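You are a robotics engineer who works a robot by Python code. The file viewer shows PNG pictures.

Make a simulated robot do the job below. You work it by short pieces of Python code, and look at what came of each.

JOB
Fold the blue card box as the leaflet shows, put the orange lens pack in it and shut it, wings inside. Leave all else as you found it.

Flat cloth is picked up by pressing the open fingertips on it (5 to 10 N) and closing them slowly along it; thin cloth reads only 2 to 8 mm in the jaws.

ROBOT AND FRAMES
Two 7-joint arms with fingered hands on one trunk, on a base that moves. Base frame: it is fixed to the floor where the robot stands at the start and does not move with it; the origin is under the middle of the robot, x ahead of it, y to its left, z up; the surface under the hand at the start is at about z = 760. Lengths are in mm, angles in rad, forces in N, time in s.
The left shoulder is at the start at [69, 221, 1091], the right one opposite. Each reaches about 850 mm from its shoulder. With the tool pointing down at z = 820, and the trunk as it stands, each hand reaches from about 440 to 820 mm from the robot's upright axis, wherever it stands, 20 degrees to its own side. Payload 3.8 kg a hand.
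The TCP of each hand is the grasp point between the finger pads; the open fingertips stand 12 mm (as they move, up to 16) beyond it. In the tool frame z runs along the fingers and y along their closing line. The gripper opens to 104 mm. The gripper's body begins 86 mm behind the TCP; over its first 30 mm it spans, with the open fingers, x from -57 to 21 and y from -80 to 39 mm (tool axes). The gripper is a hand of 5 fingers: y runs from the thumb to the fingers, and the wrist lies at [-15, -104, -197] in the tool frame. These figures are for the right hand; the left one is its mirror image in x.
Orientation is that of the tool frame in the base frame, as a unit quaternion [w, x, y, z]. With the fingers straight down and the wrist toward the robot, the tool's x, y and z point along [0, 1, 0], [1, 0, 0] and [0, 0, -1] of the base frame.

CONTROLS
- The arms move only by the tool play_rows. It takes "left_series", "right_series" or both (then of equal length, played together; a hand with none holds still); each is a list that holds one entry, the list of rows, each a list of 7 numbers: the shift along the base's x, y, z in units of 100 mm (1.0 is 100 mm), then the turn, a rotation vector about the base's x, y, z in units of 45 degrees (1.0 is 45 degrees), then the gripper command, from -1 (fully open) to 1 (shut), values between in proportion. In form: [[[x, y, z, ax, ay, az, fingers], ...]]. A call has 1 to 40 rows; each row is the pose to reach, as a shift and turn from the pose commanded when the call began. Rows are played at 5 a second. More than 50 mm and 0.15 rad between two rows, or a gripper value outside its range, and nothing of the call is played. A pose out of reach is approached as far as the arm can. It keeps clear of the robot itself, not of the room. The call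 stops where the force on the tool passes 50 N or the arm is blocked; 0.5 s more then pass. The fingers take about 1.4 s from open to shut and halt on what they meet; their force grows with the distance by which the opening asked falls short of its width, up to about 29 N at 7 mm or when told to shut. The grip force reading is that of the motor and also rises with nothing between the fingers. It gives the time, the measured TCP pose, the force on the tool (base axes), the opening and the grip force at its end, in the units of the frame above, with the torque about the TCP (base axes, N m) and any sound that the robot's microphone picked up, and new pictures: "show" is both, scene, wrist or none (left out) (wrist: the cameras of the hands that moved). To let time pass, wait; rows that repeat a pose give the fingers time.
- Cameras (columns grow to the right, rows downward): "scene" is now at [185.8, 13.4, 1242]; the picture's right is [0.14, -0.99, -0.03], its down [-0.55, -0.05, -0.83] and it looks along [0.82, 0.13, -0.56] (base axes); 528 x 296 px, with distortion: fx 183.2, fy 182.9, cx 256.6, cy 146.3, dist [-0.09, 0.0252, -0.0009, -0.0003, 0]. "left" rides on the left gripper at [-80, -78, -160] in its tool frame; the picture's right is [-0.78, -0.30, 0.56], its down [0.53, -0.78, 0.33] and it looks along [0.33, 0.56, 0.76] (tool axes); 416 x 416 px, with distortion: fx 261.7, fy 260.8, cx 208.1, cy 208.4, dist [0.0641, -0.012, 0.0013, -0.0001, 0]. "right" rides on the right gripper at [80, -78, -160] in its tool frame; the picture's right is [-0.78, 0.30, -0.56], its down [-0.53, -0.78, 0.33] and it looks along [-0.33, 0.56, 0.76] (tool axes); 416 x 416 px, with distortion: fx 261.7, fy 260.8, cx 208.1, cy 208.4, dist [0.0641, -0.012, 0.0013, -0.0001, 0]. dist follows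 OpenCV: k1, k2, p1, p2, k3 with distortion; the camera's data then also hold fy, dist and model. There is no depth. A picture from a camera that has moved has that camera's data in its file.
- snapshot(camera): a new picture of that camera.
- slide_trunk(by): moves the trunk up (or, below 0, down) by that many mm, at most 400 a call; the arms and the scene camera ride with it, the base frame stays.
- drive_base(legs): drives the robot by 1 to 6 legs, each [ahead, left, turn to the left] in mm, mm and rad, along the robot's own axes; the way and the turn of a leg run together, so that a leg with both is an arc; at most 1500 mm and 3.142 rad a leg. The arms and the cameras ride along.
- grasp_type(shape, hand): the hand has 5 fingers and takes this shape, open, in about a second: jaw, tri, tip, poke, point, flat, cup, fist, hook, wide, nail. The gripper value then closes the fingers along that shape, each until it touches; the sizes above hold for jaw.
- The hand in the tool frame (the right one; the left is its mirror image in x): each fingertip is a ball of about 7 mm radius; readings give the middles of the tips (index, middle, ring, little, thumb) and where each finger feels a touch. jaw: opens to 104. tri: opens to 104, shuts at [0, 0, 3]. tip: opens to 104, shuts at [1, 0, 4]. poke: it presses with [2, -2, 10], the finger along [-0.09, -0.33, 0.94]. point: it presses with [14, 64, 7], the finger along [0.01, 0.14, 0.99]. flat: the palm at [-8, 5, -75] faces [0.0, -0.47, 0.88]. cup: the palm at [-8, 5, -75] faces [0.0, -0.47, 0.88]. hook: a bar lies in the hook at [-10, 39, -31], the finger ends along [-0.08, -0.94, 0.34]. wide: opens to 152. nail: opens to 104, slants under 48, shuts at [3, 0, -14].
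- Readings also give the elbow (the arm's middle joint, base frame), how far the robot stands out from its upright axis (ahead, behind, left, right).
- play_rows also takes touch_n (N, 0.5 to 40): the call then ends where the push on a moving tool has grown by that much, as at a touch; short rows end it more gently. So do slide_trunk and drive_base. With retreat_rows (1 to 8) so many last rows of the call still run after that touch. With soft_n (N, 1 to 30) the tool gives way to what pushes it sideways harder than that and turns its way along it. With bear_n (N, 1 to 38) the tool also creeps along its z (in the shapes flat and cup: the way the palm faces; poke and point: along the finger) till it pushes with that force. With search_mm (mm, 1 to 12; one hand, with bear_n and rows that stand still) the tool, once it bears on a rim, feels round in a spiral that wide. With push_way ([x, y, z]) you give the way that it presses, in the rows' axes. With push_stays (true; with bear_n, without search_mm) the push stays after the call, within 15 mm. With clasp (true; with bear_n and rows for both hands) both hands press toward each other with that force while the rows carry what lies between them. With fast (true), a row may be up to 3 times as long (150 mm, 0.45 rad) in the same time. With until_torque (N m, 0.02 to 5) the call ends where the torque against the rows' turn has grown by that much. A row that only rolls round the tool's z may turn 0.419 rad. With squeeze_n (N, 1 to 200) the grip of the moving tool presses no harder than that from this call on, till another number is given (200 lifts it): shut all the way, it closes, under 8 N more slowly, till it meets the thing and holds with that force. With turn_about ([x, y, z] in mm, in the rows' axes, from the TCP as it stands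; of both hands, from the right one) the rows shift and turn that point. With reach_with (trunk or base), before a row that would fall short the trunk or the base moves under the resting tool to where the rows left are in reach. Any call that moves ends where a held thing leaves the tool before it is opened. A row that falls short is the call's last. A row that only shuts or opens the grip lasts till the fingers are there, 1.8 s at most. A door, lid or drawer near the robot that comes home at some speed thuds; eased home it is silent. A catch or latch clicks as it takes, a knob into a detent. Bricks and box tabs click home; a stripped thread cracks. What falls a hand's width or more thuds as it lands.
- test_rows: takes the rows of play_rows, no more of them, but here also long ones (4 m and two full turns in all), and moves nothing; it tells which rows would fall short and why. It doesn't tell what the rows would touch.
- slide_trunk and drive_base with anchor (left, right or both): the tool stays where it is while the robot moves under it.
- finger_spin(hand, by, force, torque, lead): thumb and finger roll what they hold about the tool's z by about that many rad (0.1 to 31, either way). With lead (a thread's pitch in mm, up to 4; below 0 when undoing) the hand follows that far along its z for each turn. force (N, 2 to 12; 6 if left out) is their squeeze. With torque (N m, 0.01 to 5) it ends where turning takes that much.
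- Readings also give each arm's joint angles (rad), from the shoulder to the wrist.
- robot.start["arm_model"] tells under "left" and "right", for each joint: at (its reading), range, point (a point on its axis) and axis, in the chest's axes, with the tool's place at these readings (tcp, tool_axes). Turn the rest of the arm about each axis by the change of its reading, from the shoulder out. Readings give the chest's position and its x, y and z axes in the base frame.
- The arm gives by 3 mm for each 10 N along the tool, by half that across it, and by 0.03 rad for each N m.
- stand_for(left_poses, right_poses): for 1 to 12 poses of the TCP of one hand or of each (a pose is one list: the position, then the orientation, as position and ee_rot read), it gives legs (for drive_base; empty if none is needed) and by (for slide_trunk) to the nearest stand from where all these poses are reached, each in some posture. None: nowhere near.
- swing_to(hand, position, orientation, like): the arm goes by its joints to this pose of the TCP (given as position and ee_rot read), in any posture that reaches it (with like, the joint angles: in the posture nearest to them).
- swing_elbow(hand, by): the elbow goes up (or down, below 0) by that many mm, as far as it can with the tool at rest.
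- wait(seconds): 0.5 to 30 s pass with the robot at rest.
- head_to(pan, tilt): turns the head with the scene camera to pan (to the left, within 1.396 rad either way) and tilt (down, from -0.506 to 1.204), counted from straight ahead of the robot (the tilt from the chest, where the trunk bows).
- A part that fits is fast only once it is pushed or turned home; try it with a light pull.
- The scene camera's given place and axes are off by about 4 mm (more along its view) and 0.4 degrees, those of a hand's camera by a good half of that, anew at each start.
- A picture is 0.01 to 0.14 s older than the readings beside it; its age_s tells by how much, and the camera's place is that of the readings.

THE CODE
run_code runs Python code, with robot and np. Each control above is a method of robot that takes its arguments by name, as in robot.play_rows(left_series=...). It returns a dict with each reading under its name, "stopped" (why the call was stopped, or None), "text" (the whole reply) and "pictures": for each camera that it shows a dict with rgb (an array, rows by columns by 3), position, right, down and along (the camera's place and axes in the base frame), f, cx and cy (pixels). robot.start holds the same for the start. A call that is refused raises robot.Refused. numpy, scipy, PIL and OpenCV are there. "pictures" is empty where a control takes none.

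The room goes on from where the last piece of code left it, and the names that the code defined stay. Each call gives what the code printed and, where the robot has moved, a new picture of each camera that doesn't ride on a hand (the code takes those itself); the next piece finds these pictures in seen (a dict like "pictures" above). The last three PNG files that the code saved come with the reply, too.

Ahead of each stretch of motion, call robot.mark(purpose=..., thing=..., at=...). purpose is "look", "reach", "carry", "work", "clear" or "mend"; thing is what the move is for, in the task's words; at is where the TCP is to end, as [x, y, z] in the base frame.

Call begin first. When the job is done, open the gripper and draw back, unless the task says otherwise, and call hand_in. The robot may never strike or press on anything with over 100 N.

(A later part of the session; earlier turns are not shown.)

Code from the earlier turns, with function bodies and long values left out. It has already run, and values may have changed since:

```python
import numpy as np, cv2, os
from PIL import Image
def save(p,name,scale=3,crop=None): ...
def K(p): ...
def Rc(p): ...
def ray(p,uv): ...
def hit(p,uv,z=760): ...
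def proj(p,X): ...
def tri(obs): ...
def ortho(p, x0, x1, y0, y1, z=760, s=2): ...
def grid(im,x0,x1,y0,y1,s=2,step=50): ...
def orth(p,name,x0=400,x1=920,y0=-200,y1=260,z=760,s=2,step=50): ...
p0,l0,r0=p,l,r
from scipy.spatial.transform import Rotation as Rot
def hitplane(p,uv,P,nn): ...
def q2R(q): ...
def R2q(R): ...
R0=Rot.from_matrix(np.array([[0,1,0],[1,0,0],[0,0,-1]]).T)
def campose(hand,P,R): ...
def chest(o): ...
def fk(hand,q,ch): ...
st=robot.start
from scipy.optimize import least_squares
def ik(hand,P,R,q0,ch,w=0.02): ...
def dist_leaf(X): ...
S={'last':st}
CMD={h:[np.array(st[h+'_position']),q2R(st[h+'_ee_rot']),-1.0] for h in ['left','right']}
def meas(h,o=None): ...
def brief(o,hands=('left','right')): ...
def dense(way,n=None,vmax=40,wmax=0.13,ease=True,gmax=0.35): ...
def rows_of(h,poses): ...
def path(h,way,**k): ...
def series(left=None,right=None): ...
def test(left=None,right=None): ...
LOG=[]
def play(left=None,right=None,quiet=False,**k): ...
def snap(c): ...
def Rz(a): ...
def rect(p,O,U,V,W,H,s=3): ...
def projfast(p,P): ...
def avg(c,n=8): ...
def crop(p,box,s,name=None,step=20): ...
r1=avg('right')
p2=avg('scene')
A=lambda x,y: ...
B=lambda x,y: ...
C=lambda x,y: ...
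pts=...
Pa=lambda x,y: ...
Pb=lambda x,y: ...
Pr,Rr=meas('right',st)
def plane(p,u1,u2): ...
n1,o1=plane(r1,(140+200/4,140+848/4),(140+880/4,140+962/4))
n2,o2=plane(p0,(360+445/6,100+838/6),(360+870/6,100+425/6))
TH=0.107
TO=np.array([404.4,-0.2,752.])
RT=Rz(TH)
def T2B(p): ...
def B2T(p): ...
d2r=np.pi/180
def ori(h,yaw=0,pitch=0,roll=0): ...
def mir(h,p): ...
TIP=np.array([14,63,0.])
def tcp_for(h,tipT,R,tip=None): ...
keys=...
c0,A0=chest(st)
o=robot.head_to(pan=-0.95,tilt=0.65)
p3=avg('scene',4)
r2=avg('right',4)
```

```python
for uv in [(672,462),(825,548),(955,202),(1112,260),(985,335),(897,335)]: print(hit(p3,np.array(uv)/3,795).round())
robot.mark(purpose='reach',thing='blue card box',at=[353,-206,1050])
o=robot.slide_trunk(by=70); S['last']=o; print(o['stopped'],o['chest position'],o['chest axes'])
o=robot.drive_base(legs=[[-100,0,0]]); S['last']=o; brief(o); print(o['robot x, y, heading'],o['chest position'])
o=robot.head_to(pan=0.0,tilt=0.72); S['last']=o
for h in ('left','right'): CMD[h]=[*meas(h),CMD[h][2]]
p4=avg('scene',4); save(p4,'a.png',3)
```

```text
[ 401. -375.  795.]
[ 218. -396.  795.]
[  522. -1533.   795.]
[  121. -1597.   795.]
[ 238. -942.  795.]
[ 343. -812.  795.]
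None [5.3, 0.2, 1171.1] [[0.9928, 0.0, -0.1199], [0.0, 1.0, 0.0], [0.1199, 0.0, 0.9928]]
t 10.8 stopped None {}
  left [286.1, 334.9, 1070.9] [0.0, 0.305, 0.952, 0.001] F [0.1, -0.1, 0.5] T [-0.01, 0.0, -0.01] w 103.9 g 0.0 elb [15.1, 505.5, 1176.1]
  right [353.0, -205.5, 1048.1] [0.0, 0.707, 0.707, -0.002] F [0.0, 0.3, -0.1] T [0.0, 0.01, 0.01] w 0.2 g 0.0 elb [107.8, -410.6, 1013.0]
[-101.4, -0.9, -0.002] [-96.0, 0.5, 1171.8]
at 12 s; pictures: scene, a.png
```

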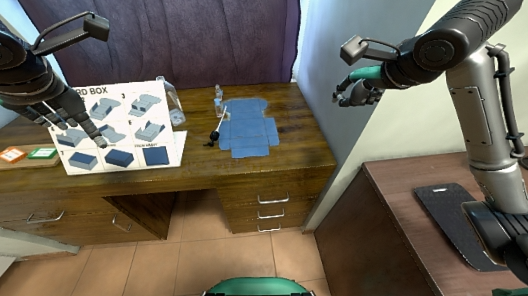

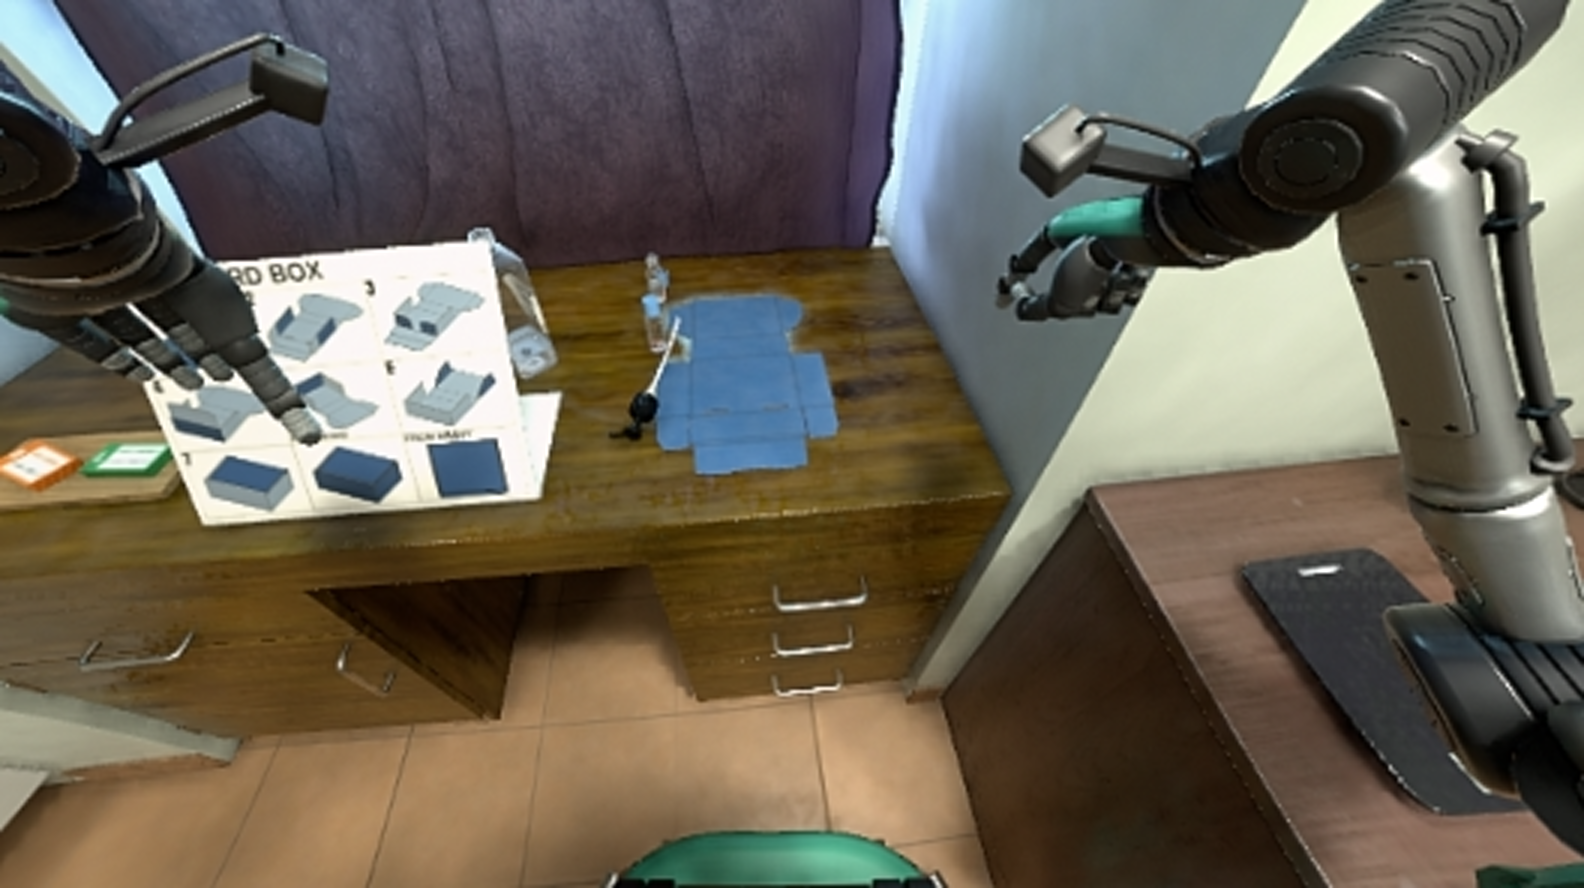

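```python
TIP=np.array([13.9,66.8,-2.4])
Rl=ori('left',35,0,0)
P_hi=tcp_for('left',(177+73,15,9+30),Rl)
P_mid=tcp_for('left',(120,110,200),ori('left',10,0,0))
pl=path('left',[(P_mid,ori('left',10,0,0),-1),(P_hi,Rl,-1)])
print(len(pl),P_hi); t=test(left=pl+[(P_hi-[0,0,35],Rl,-1)])
if 'every row' in t['text']:
    robot.mark(purpose='reach',thing='blue card box',at=list(P_hi))
    o=robot.grasp_type(shape='point',hand='left'); S['last']=o
    o=play(left=pl); print(o['left_fingertips'],o['left_joint angles'])
    l2=avg('left',4); save(l2,'a.png',2.5); orth(l2,'b.png',440,900,-120,260,752,2.5)
```

```text
16 [599.58112469  85.83772486 788.6       ]
every row is in reach
left fingertips at the last pose, as now bent (base frame): [[648.0, 52.0, 751.0], [657.0, 67.0, 750.0], [666.0, 81.0, 754.0], [670.0, 96.0, 773.0], [548.0, 114.0, 752.0]]
t 17.8 stopped None {}
  left [599.8, 85.3, 791.3] [-0.001, 0.86, 0.51, -0.001] F [-0.1, -0.1, -0.8] T [0.02, 0.02, -0.01] w 95.9 g 0.1 elb [216.4, 260.6, 1064.7]
   > left joints allow a turn about the tool's z of: [0.175, -1.047]
[[-13.8, 62.5, 0.3], [9.9, -6.0, -56.9], [25.0, -10.1, -63.0], [37.6, -9.9, -66.9], [-17.5, 31.5, -27.8]] [1.295, 0.236, -1.321, 0.691, 1.26, -0.73, -0.084]
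at 18 s; pictures: scene, a.png, b.png
```

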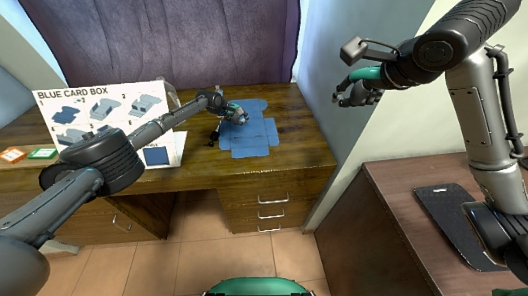

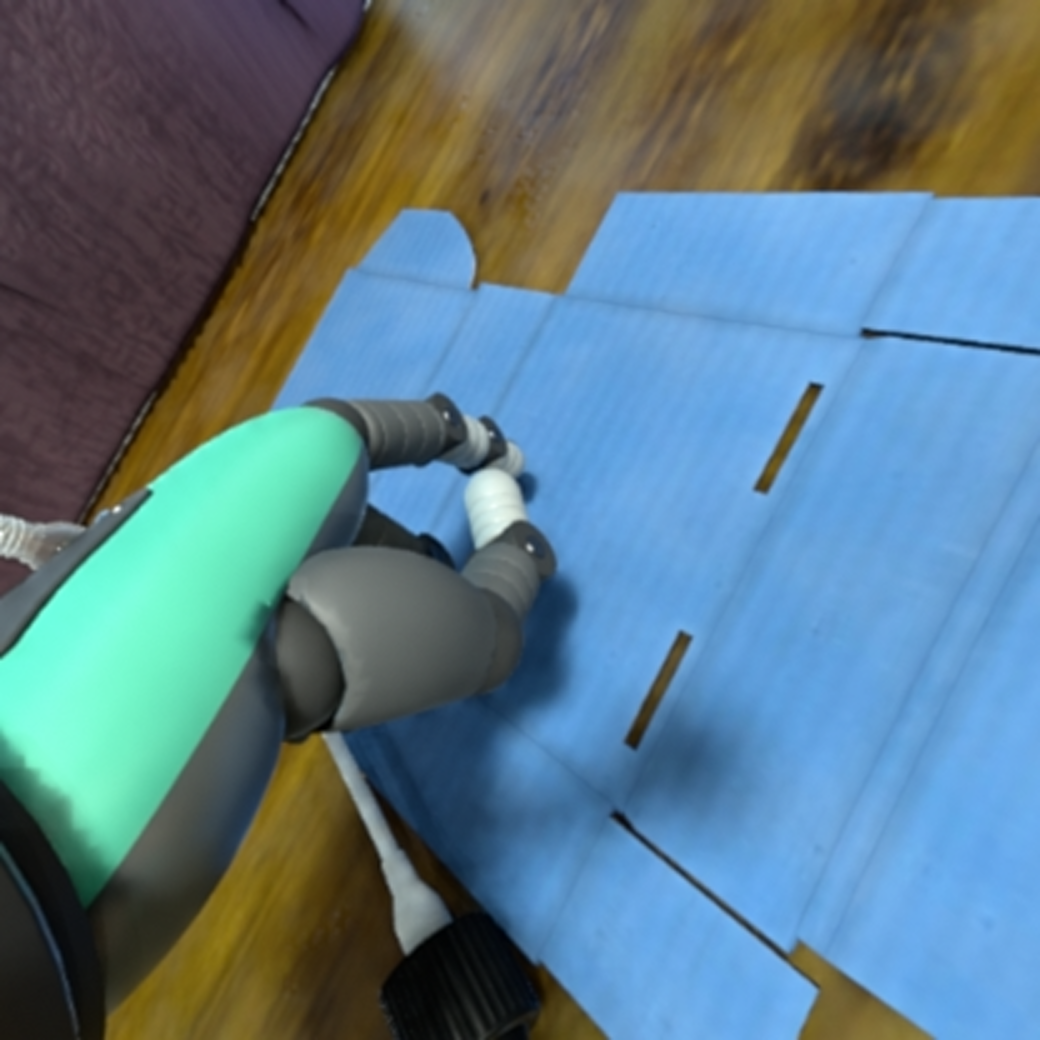

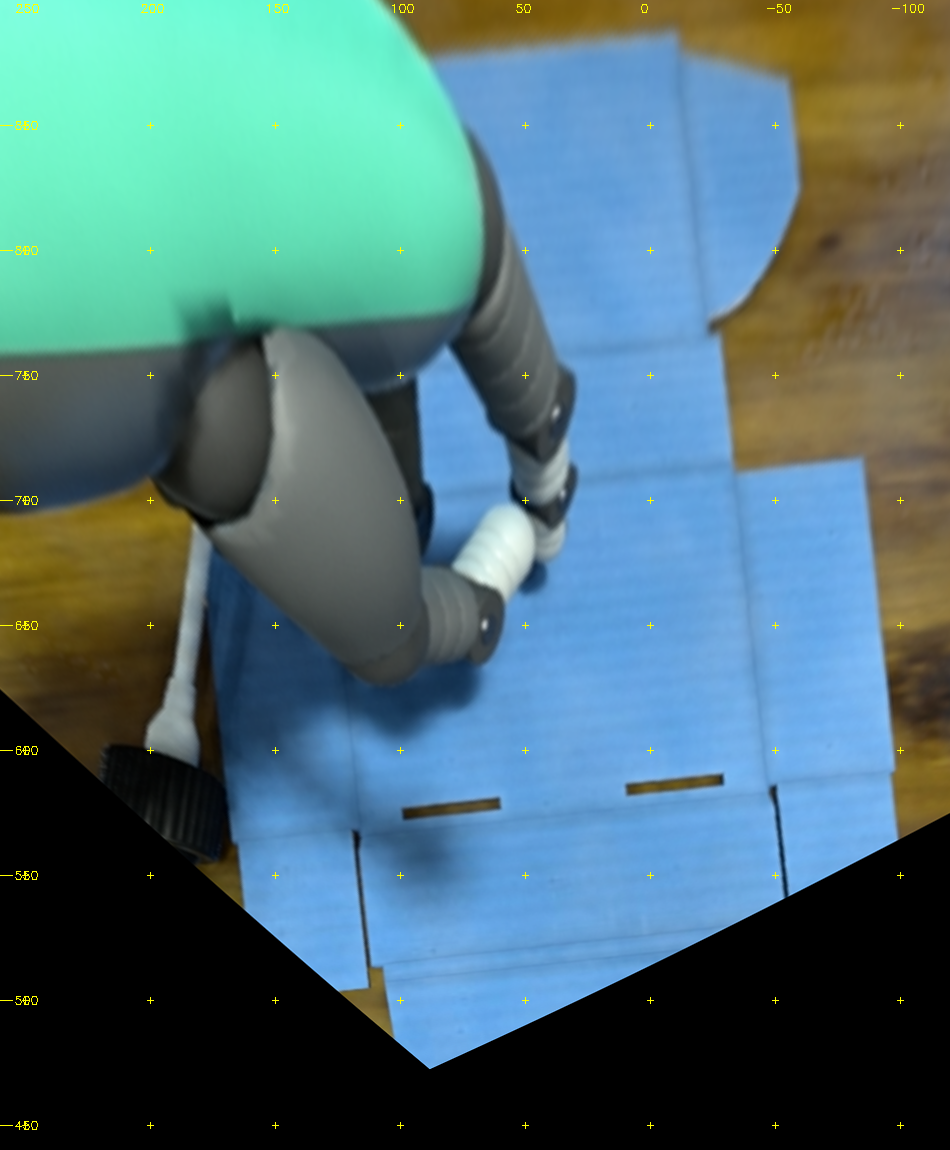

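```python
D=lambda x,y:(l2,np.array([x/2.5-.5,y/2.5-.5]))
add={'slotR_out':D(817,384),'slotR_in':D(761,491),'slotL_in':D(685,633),'slotL_out':D(631,747),'baseFR':D(862,330),'baseFL':D(616,812),'baseBR':D(560,295),'sideR_back':D(619,192),'sideR_front':D(934,192),'earL_in':D(820,990),'frontTopL':D(799,940),'lidHingeR':D(474,290),'lidR':D(348,269),'wingR1':D(403,209),'wingR2':D(447,211)}
for k,v in add.items():
    w=[x for x in pts[k] if x[0] is not p2]+[v]
    X,e=tri(w); print(k,X.round(1),B2T(X).round(1),np.abs(e).max())
print(l2['position'],l0['position'])
```

```text
slotR_out [588.5 -28.  754. ] [180.  -47.3   2. ] 1.4
slotR_in [584.9   9.4 753.2] [180.5  -9.7   1.2] 1.3
slotL_in [575.7  59.8 760. ] [176.7  41.3   8. ] 0.3
slotL_out [570.   96.7 762.8] [175.   78.7  10.8] 0.5
baseFR [583.5 -46.4 758.9] [173.2 -65.    6.9] 0.8
baseFL [563.7 114.  762.1] [170.6  96.5  10.1] 0.5
baseBR [708.2 -32.1 754.1] [298.6 -64.2   2.1] 1.5
sideR_back [709.  -80.6 756.6] [ 294.3 -112.5    4.6] 1.3
sideR_front [589.1 -93.8 757.6] [ 173.6 -112.8    5.6] 0.1
earL_in [504.3 109.1 763.5] [111.   98.1  11.5] 0.1
frontTopL [512.4 104.6 762.4] [118.6  92.7  10.4] 0.5
lidHingeR [762.  -21.7 753.6] [353.2 -59.6   1.6] 1.8
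lidR [872.8  -9.8 754.9] [464.7 -59.6   2.9] 3.0
wingR1 [852.2 -52.6 756.9] [439.6 -99.9   4.9] 2.7
wingR2 [813.8 -56.7 755.7] [401.  -99.9   3.7] 2.6
[493.1  52.9 950.4] [ 363.3  136.2 1098.9]
at 18 s; pictures: none, as the robot has not moved
```

```python
TIP=np.array([13.8,62.5,0.3])
def tipsB(h,o=None):
    o=o or S['last']; P,R=meas(h,o); return P+R.apply(np.array(o[h+'_fingertips']))
def tipsT(h,o=None): return B2T(tipsB(h,o)).round(1)
P,R,g=CMD['left']
robot.mark(purpose='reach',thing='blue card box',at=list(P+[3,-2,-28]))
o=play(left=[(P+np.array([3,-2,0])*min(1,i/3)+[0,0,-z],R,g) for i,z in enumerate([5,10,15,19,22,25,28,31,34],1)],touch_n=3)
print(tipsB('left').round(1),o['left_fingertips']); print(o['text'])
```

```text
(cmd reset to measured) left
t 19.7 stopped stopped in row 7 (left hand): the force on the tool changed by as much as was asked; the commanded pose now lies on the row's line, as far along as the tool got {}
  left [603.1, 83.2, 768.7] [0.002, 0.86, 0.51, 0.0] F [-0.5, -0.1, 1.4] T [-0.05, -0.04, -0.03] w 95.9 g 0.0 elb [213.9, 238.7, 1055.6]
   > left_touch: [[-14.2, 62.1, 6.6], -, -, -, -]
   > left joints allow a turn about the tool's z of: [0.0, 0.0]
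   > stopped in row 7 (left hand): the force on the tool changed by as much as was asked; the commanded pose now lies on the row's line, as far along as the tool got
[[651.5  41.5 768.9]
 [602.5  95.  825.6]
 [606.1 110.2 831.6]
 [612.3 121.2 835.5]
 [622.3  52.8 796.6]] [[-13.4, 62.5, 0.0], [9.9, -6.0, -56.9], [25.0, -10.1, -63.0], [37.6, -9.9, -66.9], [-17.5, 31.5, -27.8]]
time: 19.7
left_position: [603.1, 83.2, 768.7]
left_ee_rot: [0.002, 0.86, 0.51, 0.0]
left_force: [-0.5, -0.1, 1.4]
left_torque: [-0.05, -0.04, -0.03]
left_gripper_width: 95.9
left_grip_force: 0.0
left_shape: point
left_fingertips: [[-13.4, 62.5, 0.0], [9.9, -6.0, -56.9], [25.0, -10.1, -63.0], [37.6, -9.9, -66.9], [-17.5, 31.5, -27.8]]
left_touch: [[-14.2, 62.1, 6.6], -, -, -, -]
left_joint angles: [1.271, 0.152, -1.286, 0.538, 1.297, -0.681, -0.194]
left_elbow: [213.9, 238.7, 1055.6]
right_position: [352.3, -205.4, 1048.4]
right_ee_rot: [0.0, 0.707, 0.707, -0.002]
right_force: [0.0, 0.6, -0.5]
right_torque: [-0.01, 0.02, 0.01]
right_gripper_width: 0.2
right_grip_force: 0.1
right_shape: point
right_fingertips: [[14.5, 61.9, 0.2], [-10.2, -6.6, -58.0], [-25.3, -10.1, -62.9], [-35.9, -9.9, -66.2], [18.7, 31.1, -26.8]]
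right_joint angles: [0.819, 0.726, -0.312, 2.281, 0.771, -1.955, 0.712]
right_elbow: [110.6, -409.5, 1015.3]
left joints allow a turn about the tool's z of: [0.0, 0.0]
trunk travel left (down, up): [-245.0, 212.0]
robot x, y, heading: [-101.3, -0.9, -0.002]
stands out: [763.0, 365.0, 309.0, 485.0]
chest position: [-95.2, -0.9, 1172.7]
chest axes: [[0.993, 0.0, -0.1185], [0.0, 1.0, 0.0001], [0.1185, -0.0001, 0.993]]
head pan, tilt: [0.0, 0.721]
stopped in row 7 (left hand): the force on the tool changed by as much as was asked; the commanded pose now lies on the row's line, as far along as the tool got
at 20 s; pictures: scene
```

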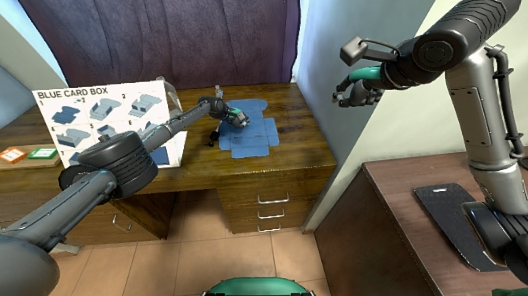

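```python
l3=avg('left',4)
E=lambda x,y:(p4,np.array([x/3-.5,y/3-.5]))
obs=[]  # (name, cam id, picture, uv)
for k,v in pts.items():
    if k in('straw','collar','head','bottle'): continue
    for p_,uv in v: obs.append((k,'r' if p_ is r1 else 'l' if p_ is l0 else 's',p_,uv))
for k,v in add.items(): obs.append((k,'l',v[0],v[1]))
names=sorted({o_[0] for o_ in obs}); idx={k:i for i,k in enumerate(names)}
def corr(p,c):
    q=dict(p); Rm=Rc(p); Rn=Rot.from_rotvec(c[:3]).as_matrix()@Rm
    q['right'],q['down'],q['along']=Rn; q['position']=np.array(p['position'])+Rm.T@c[3:]; return q
X0=np.array([np.mean([hit(o_[2],o_[3],762)[:2] for o_ in obs if o_[0]==k],0) for k in names])
def res(x):
    cs={c:x[6*i:6*i+6] for i,c in enumerate('lrs')}; X=x[18:].reshape(-1,3)
    r=[]
    for k,c,p_,uv in obs: r+=list((projfast(corr(p_,cs[c]),X[idx[k]][None])[0]-uv)/0.4)
    for c,(a,t) in zip('lrs',((.004,2.5),(.004,2.5),(.007,4))): r+=list(cs[c][:3]/a)+list(cs[c][3:]/t)
    r+=[(X[idx[k],2]-762)/(0.2 if k.startswith(('slot','base')) else 4) for k in names]
    return np.array(r)
s=least_squares(res,np.r_[np.zeros(18),np.c_[X0,np.full(len(X0),762)].ravel()],loss='soft_l1')
CC={c:s.x[6*i:6*i+6] for i,c in enumerate('lrs')}
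for c in CC: print(c,(CC[c][:3]/d2r).round(2),CC[c][3:].round(1))
XB=dict(zip(names,s.x[18:].reshape(-1,3))); print('rms',np.sqrt(np.mean(res(s.x)[:2*len(obs)]**2))*.4)
sl=np.array([XB[k] for k in('slotR_out','slotR_in','slotL_in','slotL_out')]); 
for k in names: print(k,XB[k].round(1),B2T(XB[k]).round(1))
```

```text
l [-0.19 -0.47 -0.07] [ 1.9 -0.7  3.2]
r [-0.18  0.03  0.27] [-1.2  1.1 -4.1]
s [ 0.08  0.08 -0.2 ] [ 1.9  0.6 -3.6]
rms 0.21796265075105997
baseBL [680.3 121.7 762. ] [287.4  91.8  10. ]
baseBR [697.5 -31.1 762. ] [288.1 -62.   10. ]
baseFL [562.7 109.9 762. ] [169.1  92.6  10. ]
baseFR [579.3 -45.2 762.1] [169.1 -63.5  10.1]
earL_in [504.6 105.9 762.1] [110.9  94.8  10.1]
earL_out [501.4 138.6 761. ] [111.2 127.7   9. ]
earL_out2 [521.7 151.4 758.8] [132.8 138.2   6.8]
earR_in [521.2 -53.1 760.9] [110.5 -65.1   8.9]
earR_out [525.4 -85.6 760.1] [111.2 -97.8   8.1]
earR_out2 [546.8 -93.8 760.5] [ 131.5 -108.2    8.5]
frontTopL [512.4 101.1 761.6] [118.2  89.2   9.6]
frontTopR [529.5 -45.8 759.3] [119.6 -58.7   7.3]
innerL [461.1  92.8 762.4] [66.3 86.4 10.4]
innerR [476.8 -48.6 760.9] [ 66.8 -55.8   8.9]
lidHingeL [734.8 122.4 760.6] [341.6  86.6   8.6]
lidHingeR [749.1 -21.3 761.7] [340.5 -57.8   9.7]
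lidL [839.7 133.8 763.2] [447.1  86.7  11.2]
lidR [856.8 -10.3 762.2] [448.7 -58.3  10.2]
sideL_back [674.9 167.9 762. ] [286.9 138.2  10. ]
sideR_back [699.7 -78.7 762.9] [ 285.2 -109.6   10.9]
sideR_front [585.  -91.4 761.6] [ 169.8 -109.9    9.6]
slotL_in [573.5  56.8 762. ] [174.3  38.6  10. ]
slotL_out [569.  93. 762.] [173.6  75.   10. ]
slotR_in [578.    9.4 762. ] [173.6  -9.   10. ]
slotR_out [582.  -26.7 762. ] [173.7 -45.3  10. ]
wingR1 [839.9 -51.3 762.2] [427.5 -97.3  10.2]
wingR2 [800.6 -55.4 762.9] [388.  -97.2  10.9]
at 20 s; pictures: none, as the robot has not moved
```

```python
TO[2]=760.
def cal(p,cam): return corr(p,CC[cam[0]])
def look(cam,n=4): return cal(avg(cam,n),cam)
def orthT(p,u0,u1,v0,v1,z=0,s=3,step=20,name=None):
    a,b=np.meshgrid(np.arange(u1,u0,-1/s),np.arange(v1,v0,-1/s),indexing='ij')
    P=T2B(np.stack([a.ravel(),b.ravel(),np.full(a.size,z)],1)); uv=projfast(p,P)
    im=cv2.remap(p['rgb'],uv[:,0].reshape(a.shape).astype(np.float32),uv[:,1].reshape(a.shape).astype(np.float32),cv2.INTER_CUBIC).copy()
    im=grid(im,u0,u1,v0,v1,s,step)
    if name: Image.fromarray(im).save(name)
    return im
Image.fromarray(np.vstack([orthT(cal(x,c),-40,40,-320,280,0,2.5) for x,c in((r1,'r'),(l0,'l'),(p0,'s'),(p4,'s'))])).save('a.png')
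DIM=dict(D=119.,W=77.5,S=46.3,E=58.,F=50.,St=6.,I=46.5,Bk=53.,L=107.,LW=72.3,Wg=39.)
def rot(ax,deg): return Rot.from_rotvec(np.array(ax,float)*deg*d2r).as_matrix()
def panels(b):
    """b: dict u,v,yaw(deg) and fold angles; returns polygons in table frame"""
    g=lambda k:b.get(k,0.); d=DIM; out={}
    def T(R,t,P): return np.array(P,float)@R.T+t
    out['base']=np.array([[0,-d['W'],0],[d['D'],-d['W'],0],[d['D'],d['W'],0],[0,d['W'],0]])
    for n,s in (('L',1),('R',-1)):
        R=rot([s,0,0],g('s'+n)); t=np.array([0,s*d['W'],0])
        out['s'+n]=T(R,t,[[0,0,0],[d['D']-1.5,0,0],[d['D']-1.5,s*d['S'],0],[0,s*d['S'],0]])
        Re=R@rot([0,1,0],g('e'+n))
        out['e'+n]=T(Re,t,[[0,s*2.5,0],[0,s*45.3,0],[-37,s*45.3,0],[-d['E'],s*35,0],[-d['E'],s*2.5,0]])
        out['slot'+n]=np.array([[3,s*23.8,0],[6.5,s*23.8,0],[6.5,s*60.2,0],[3,s*60.2,0]])
    R=rot([0,1,0],g('f')); out['f']=T(R,0,[[0,-77.5,0],[0,77.5,0],[-d['F'],77.5,0],[-d['F'],-77.5,0]])
    t=R@[-d['F'],0,0]; R=R@rot([0,1,0],g('t')); out['t']=T(R,t,[[0,-74,0],[0,74,0],[-d['St'],73.7,0],[-d['St'],-73.7,0]])
    t=t+R@[-d['St'],0,0]; R=R@rot([0,1,0],g('i')); I=d['I']
    out['i']=T(R,t,[[0,-73.7,0],[0,73.7,0],[-I,71,0],[-I,58,0],[-I-2,58,0],[-I-2,26,0],[-I,26,0],[-I,-26,0],[-I-2,-26,0],[-I-2,-58,0],[-I,-58,0],[-I,-71,0]])
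    R=rot([0,-1,0],g('b')); t=np.array([d['D'],0,0]); out['b']=T(R,t,[[0,-77,0],[0,77,0],[d['Bk'],77,0],[d['Bk'],-77,0]])
    t=t+R@[d['Bk'],0,0]; R=R@rot([0,-1,0],g('l')); out['l']=T(R,t,[[0,-d['LW'],0],[0,d['LW'],0],[d['L'],d['LW'],0],[d['L'],-d['LW'],0]])
    for n,s in (('L',1),('R',-1)):
        Rw=R@rot([s,0,0],g('w'+n)); tw=t+R@[0,s*d['LW'],0]
        out['w'+n]=T(Rw,tw,[[3,0,0],[101,0,0],[87,s*39,0],[47,s*39,0],[28,s*31,0],[13,s*19,0],[5,s*7,0]])
    M=rot([0,0,1],g('yaw'))@rot([0,-1,0],g('tilt'))@rot([1,0,0],g('roll'))
    return {k:v@M.T+[g('u'),g('v'),1.5+g('z')] for k,v in out.items()}
def overlay(p,b,s=2.5,box=None,name=None,col=(255,255,0),extra=None):
    x0,y0,x1,y1=box or (0,0,p['rgb'].shape[1],p['rgb'].shape[0])
    im=crop(p,(x0,y0,x1,y1),s)
    polys=list(panels(b).values()) if b else []
    for P in polys+(extra or []):
        Q=np.vstack([np.linspace(P[i],P[(i+1)%len(P)],6) for i in range(len(P))])
        uv=projfast(p,T2B(Q)); 
        if (uv==-10).any(): continue
        uv=(uv-[x0,y0]+.5)*s-.5
        cv2.polylines(im,[(uv*16).astype(np.int32)],True,col,1,cv2.LINE_AA,4)
    if name: Image.fromarray(im).save(name)
    return im
BX=dict(u=169.,v=14.7,yaw=0.)
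overlay(cal(l3,'l'),BX,name='b.png')
```

```text
at 20 s; pictures: a.png, b.png
```

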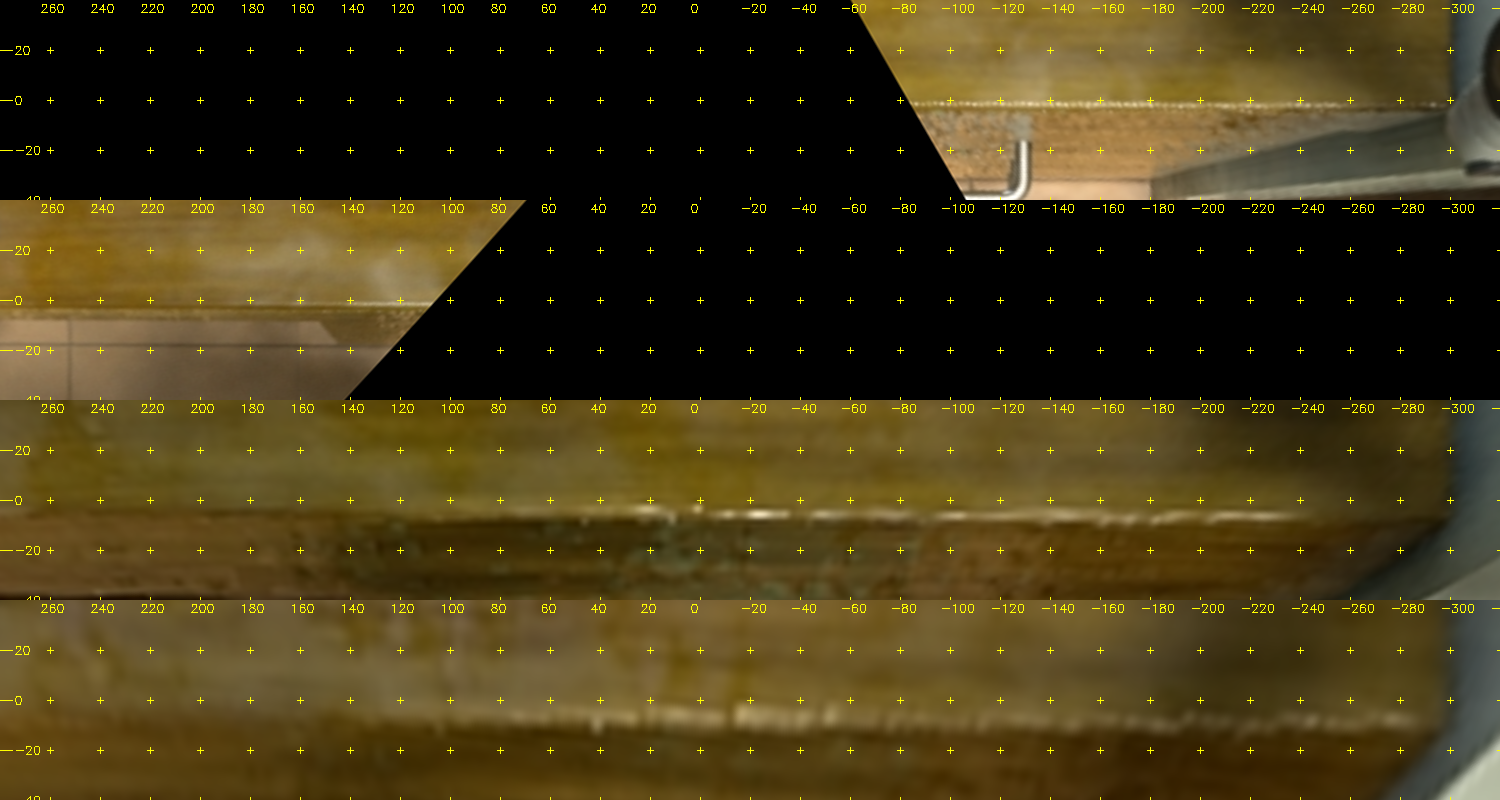

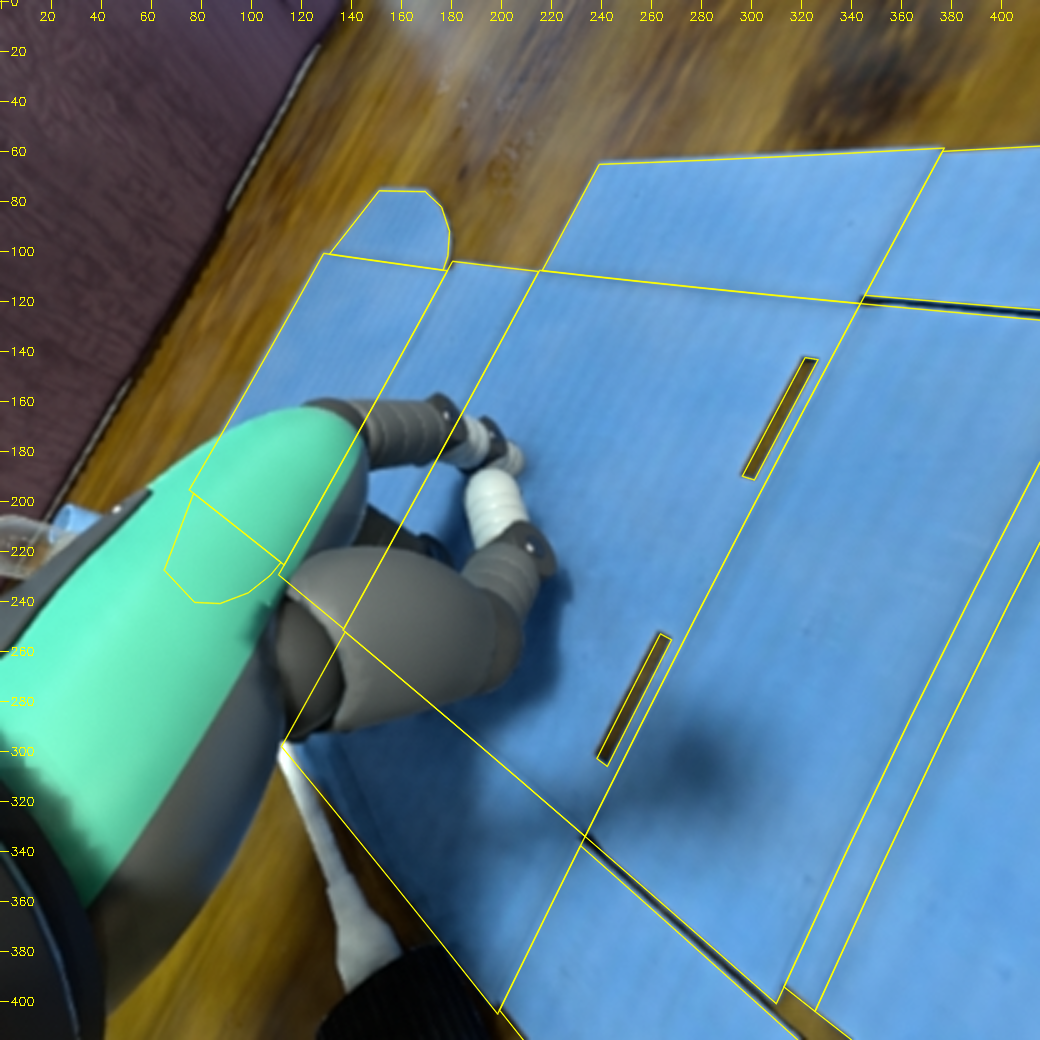

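```python
robot.mark(purpose='reach',thing='blue card box',at=list(meas('right')[0]))
o=robot.grasp_type(shape='flat',hand='right'); S['last']=o; print(o['right_fingertips'],o['right_gripper_width'],o['right_position'],o['left_force'])
r3=look('right'); p5=look('scene')
crop(r3,(100,60,416,416),3,'a.png'); crop(p5,(300,0,528,150),6,'b.png')
```

```text
[[12.0, 93.8, -22.2], [-11.7, 102.2, -16.4], [-32.4, 92.6, -18.0], [-56.9, 66.9, -28.5], [41.7, 55.9, -46.8]] 95.9 [352.4, -205.3, 1048.4] [-1.1, 0.8, 2.2]
at 21 s; pictures: scene, a.png, b.png
```

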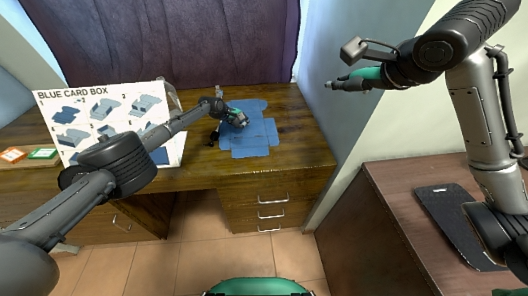

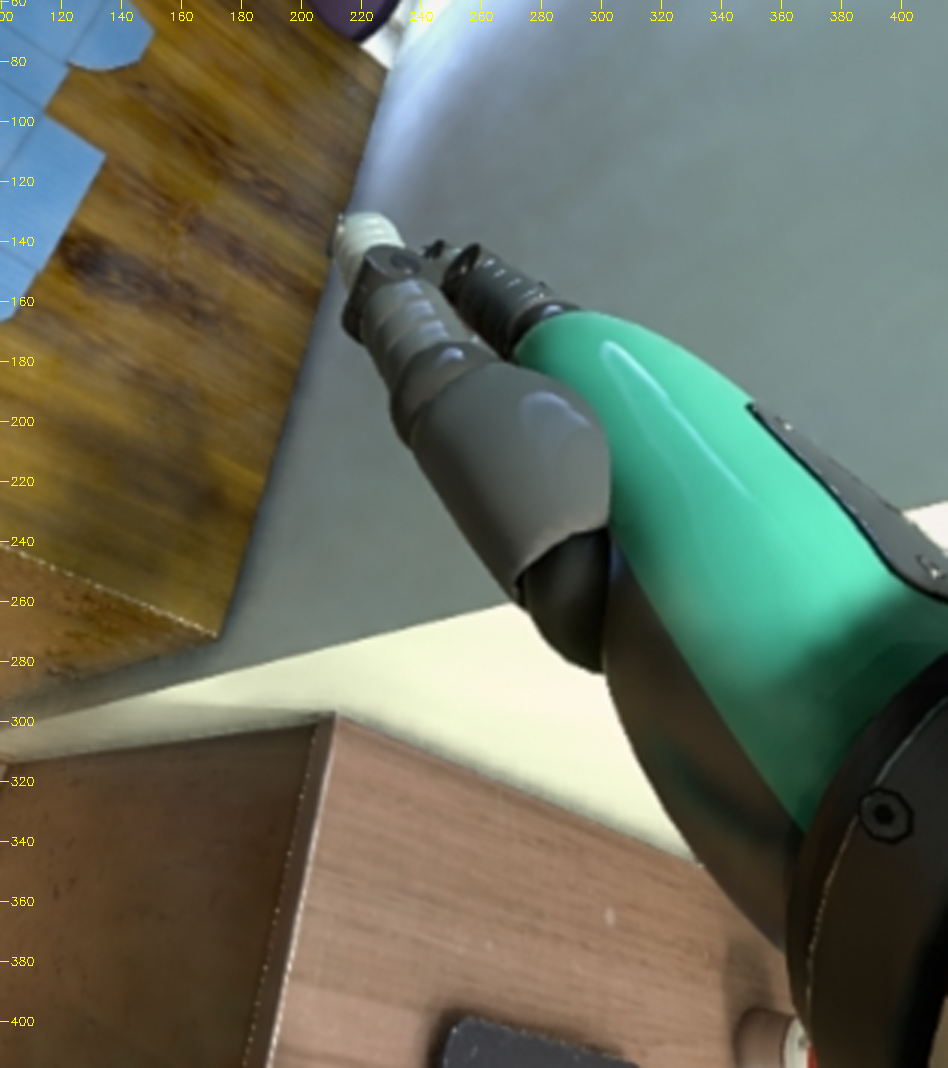

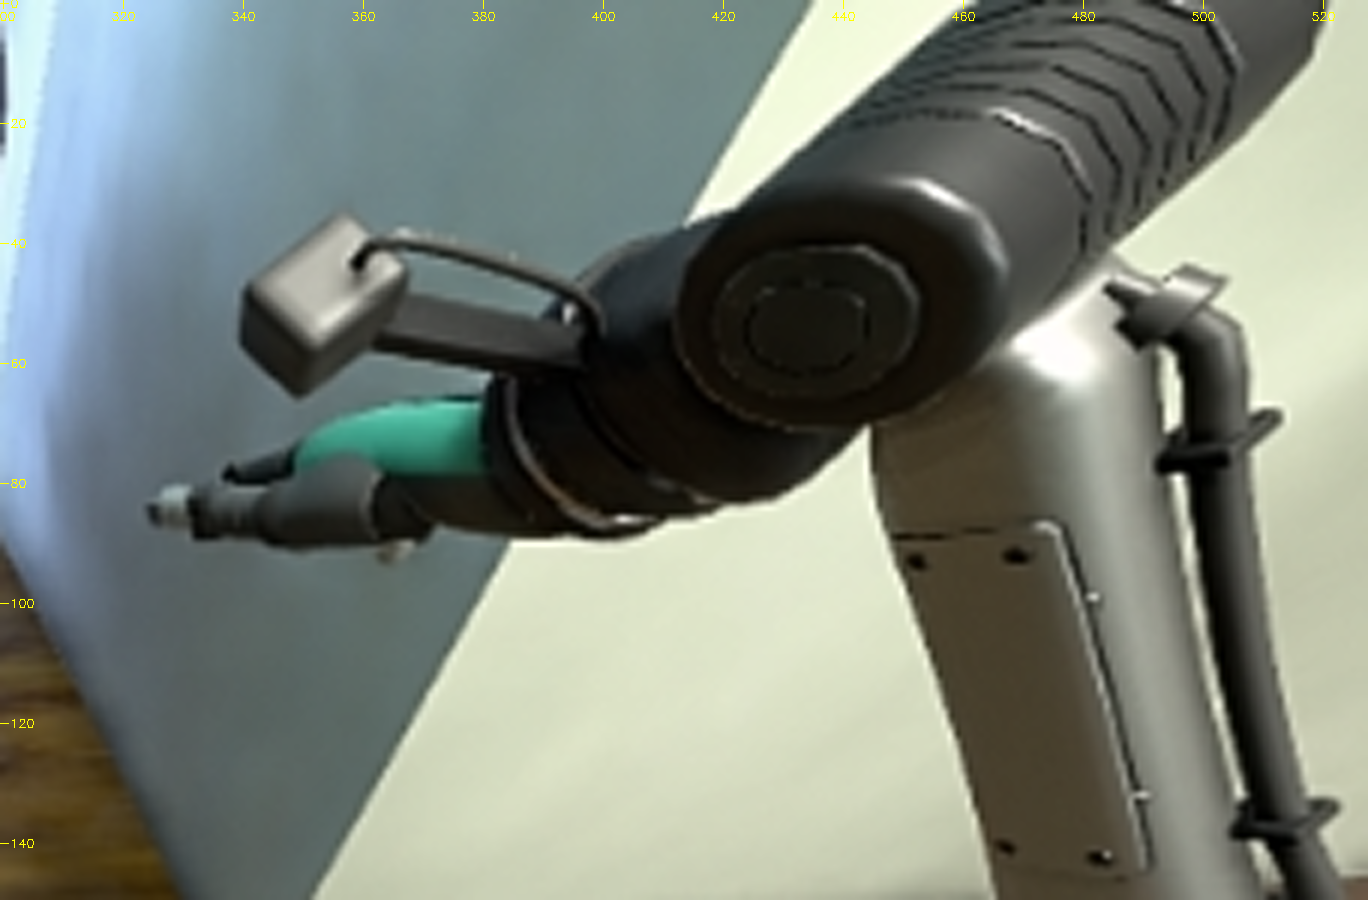

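```python
P,R,g=CMD['left']; print(tipsT('left')[0])
dl=lambda du,dv,dz=0: RT.apply([du,dv,dz])
pl=[(P,R,g)]+path('left',[(P+dl(-35,-12),R,g),(P+dl(-219,-14.7),R,g)],vmax=20)
pl+=[pl[-1]]
t=test(left=pl)
robot.mark(purpose='carry',thing='blue card box',at=list(pl[-1][0]))
o=play(left=pl,bear_n=6,push_way=[0,0,-1],push_stays=True)
print(tipsT('left')[0])
BX=dict(u=-50,v=0,yaw=0)
l4=look('left'); overlay(l4,BX,name='a.png'); p6=look('scene'); overlay(p6,BX,5,(170,70,370,250),'b.png')
```

```text
[250.8  16.3   8.4]
every row is in reach
left fingertips at the last pose, as now bent (base frame): [[435.0, 4.0, 768.0], [385.0, 58.0, 825.0], [390.0, 72.0, 831.0], [396.0, 83.0, 835.0], [405.0, 15.0, 795.0]]
(cmd reset to measured) left
t 23.9 stopped None {}
  left [387.5, 44.2, 765.9] [0.011, 0.859, 0.512, 0.005] F [2.2, 0.0, 8.7] T [-0.33, -0.4, 0.09] w 0.0 g 0.2 elb [134.2, 385.1, 1020.1]
   > left_touch: [[-14.3, 66.5, 5.6], -, -, -, -]
   > left joints allow a turn about the tool's z of: [3.142, -2.618]
[31.8 -0.6  7.4]
at 24 s; pictures: scene, a.png, b.png
```

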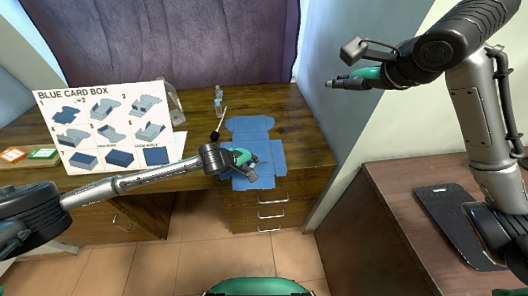

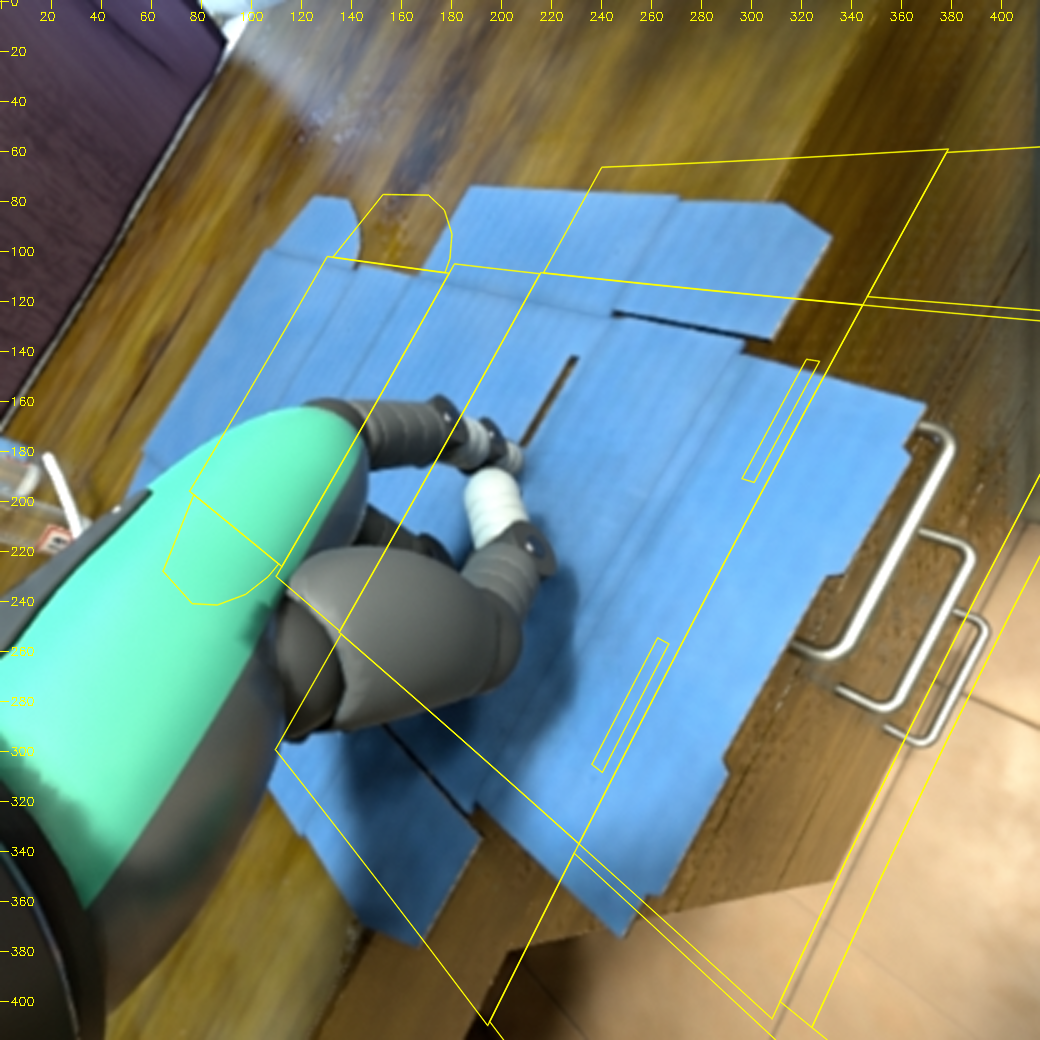

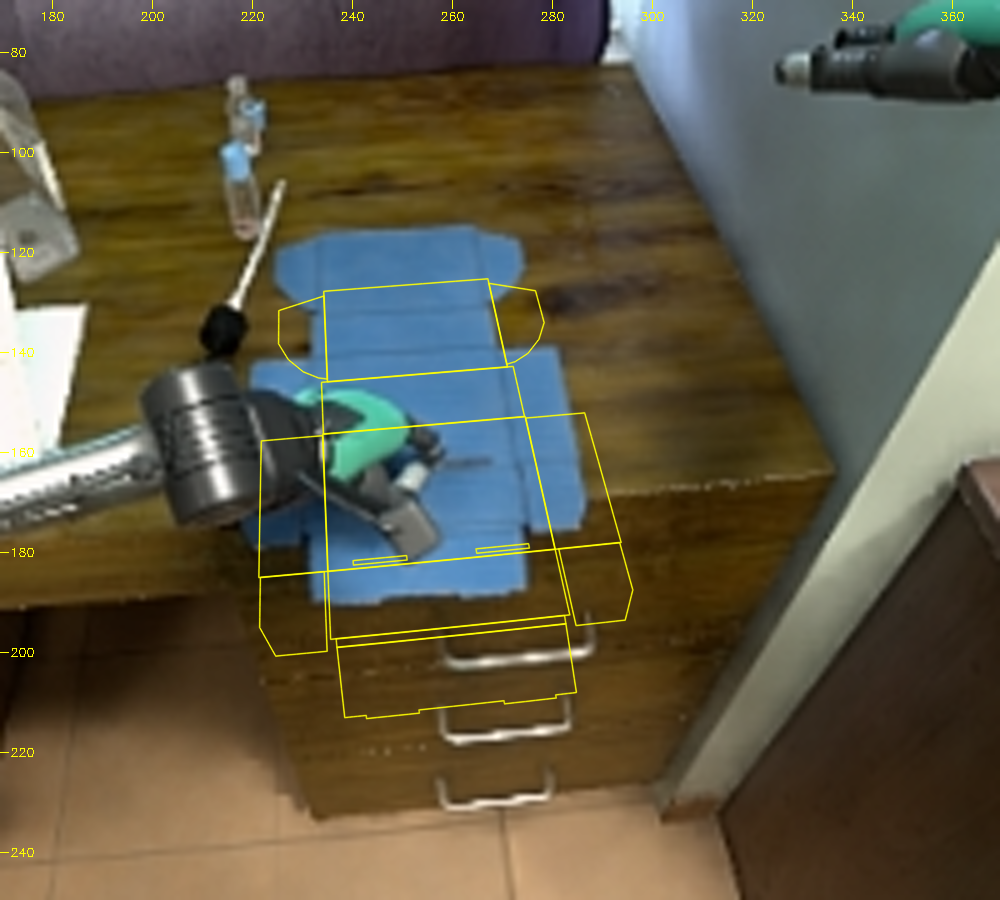

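```python
def fit(b,free,obs,s=2.5,prior=None):
    def f(x):
        bb=dict(b); bb.update(zip(free,x)); P=panels(bb)
        r=np.concatenate([projfast(p,T2B(P[k][i])[None])[0]-(np.array(uv)/s-.5) for p,k,i,uv in obs])
        return np.r_[r,[(x[j]-b.get(k,0))/(prior or {}).get(k,1e3) for j,k in enumerate(free)]]
    r=least_squares(f,[b.get(k,0.) for k in free],loss='soft_l1'); bb=dict(b); bb.update({k:round(float(v),1) for k,v in zip(free,r.x)})
    print(bb,'res',np.round(f(r.x)[:2*len(obs)],1)); return bb
BX=fit(dict(u=30,v=0,yaw=0),['u','v','yaw'],[(l4,'sR',2,(470,186)),(l4,'sR',3,(678,196)),(l4,'eR',3,(832,237)),(l4,'eR',4,(772,340)),(l4,'eL',3,(420,946)),(l4,'eL',4,(481,838)),(l4,'i',2,(622,938)),(l4,'i',11,(925,403)),(l4,'l',1,(268,249))])
overlay(l4,BX,name='a.png')
print(LOG[-1]['text'])
```

```text
{'u': 30.6, 'v': 11.8, 'yaw': -2.6} res [-3.000e-01 -6.000e-01  1.100e+00 -8.000e-01 -1.000e-01 -9.000e-01
 -4.000e-01 -1.700e+00 -2.000e+00  7.000e-01 -1.200e+00 -2.000e-01
 -8.000e-01  8.000e-01  1.400e+00 -7.000e-01 -2.630e+01  1.053e+02]
time: 23.9
left_position: [387.5, 44.2, 765.9]
left_ee_rot: [0.011, 0.859, 0.512, 0.005]
left_force: [2.2, 0.0, 8.7]
left_still pressing with: 6
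left_torque: [-0.33, -0.4, 0.09]
left_gripper_width: 0.0
left_grip_force: 0.2
left_shape: point
left_fingertips: [[-13.5, 62.5, 0.0], [9.9, -6.0, -56.9], [25.0, -10.1, -63.0], [37.6, -9.9, -66.9], [-17.5, 31.5, -27.8]]
left_touch: [[-14.3, 66.5, 5.6], -, -, -, -]
left_joint angles: [0.998, 0.705, -1.379, 1.826, 0.541, -0.922, 0.796]
left_elbow: [134.2, 385.1, 1020.1]
right_position: [352.1, -205.3, 1048.6]
right_ee_rot: [0.0, 0.707, 0.707, -0.001]
right_force: [-0.9, 0.1, 0.1]
right_torque: [-0.02, 0.0, 0.04]
right_gripper_width: 95.9
right_grip_force: 0.0
right_shape: flat
right_fingertips: [[11.7, 96.3, -24.8], [-11.3, 105.9, -19.3], [-32.9, 97.9, -23.9], [-55.0, 75.2, -35.1], [41.5, 57.5, -47.3]]
right_joint angles: [0.819, 0.726, -0.312, 2.281, 0.771, -1.953, 0.712]
right_elbow: [110.6, -409.5, 1015.3]
left joints allow a turn about the tool's z of: [3.142, -2.618]
trunk travel left (down, up): [-245.0, 212.0]
robot x, y, heading: [-101.3, -0.9, -0.002]
stands out: [568.0, 365.0, 457.0, 485.0]
chest position: [-94.5, 0.0, 1171.8]
chest axes: [[0.993, 0.0001, -0.1182], [-0.0001, 1.0, 0.0], [0.1182, 0.0, 0.993]]
head pan, tilt: [0.0, 0.721]
at 24 s; pictures: a.png
```

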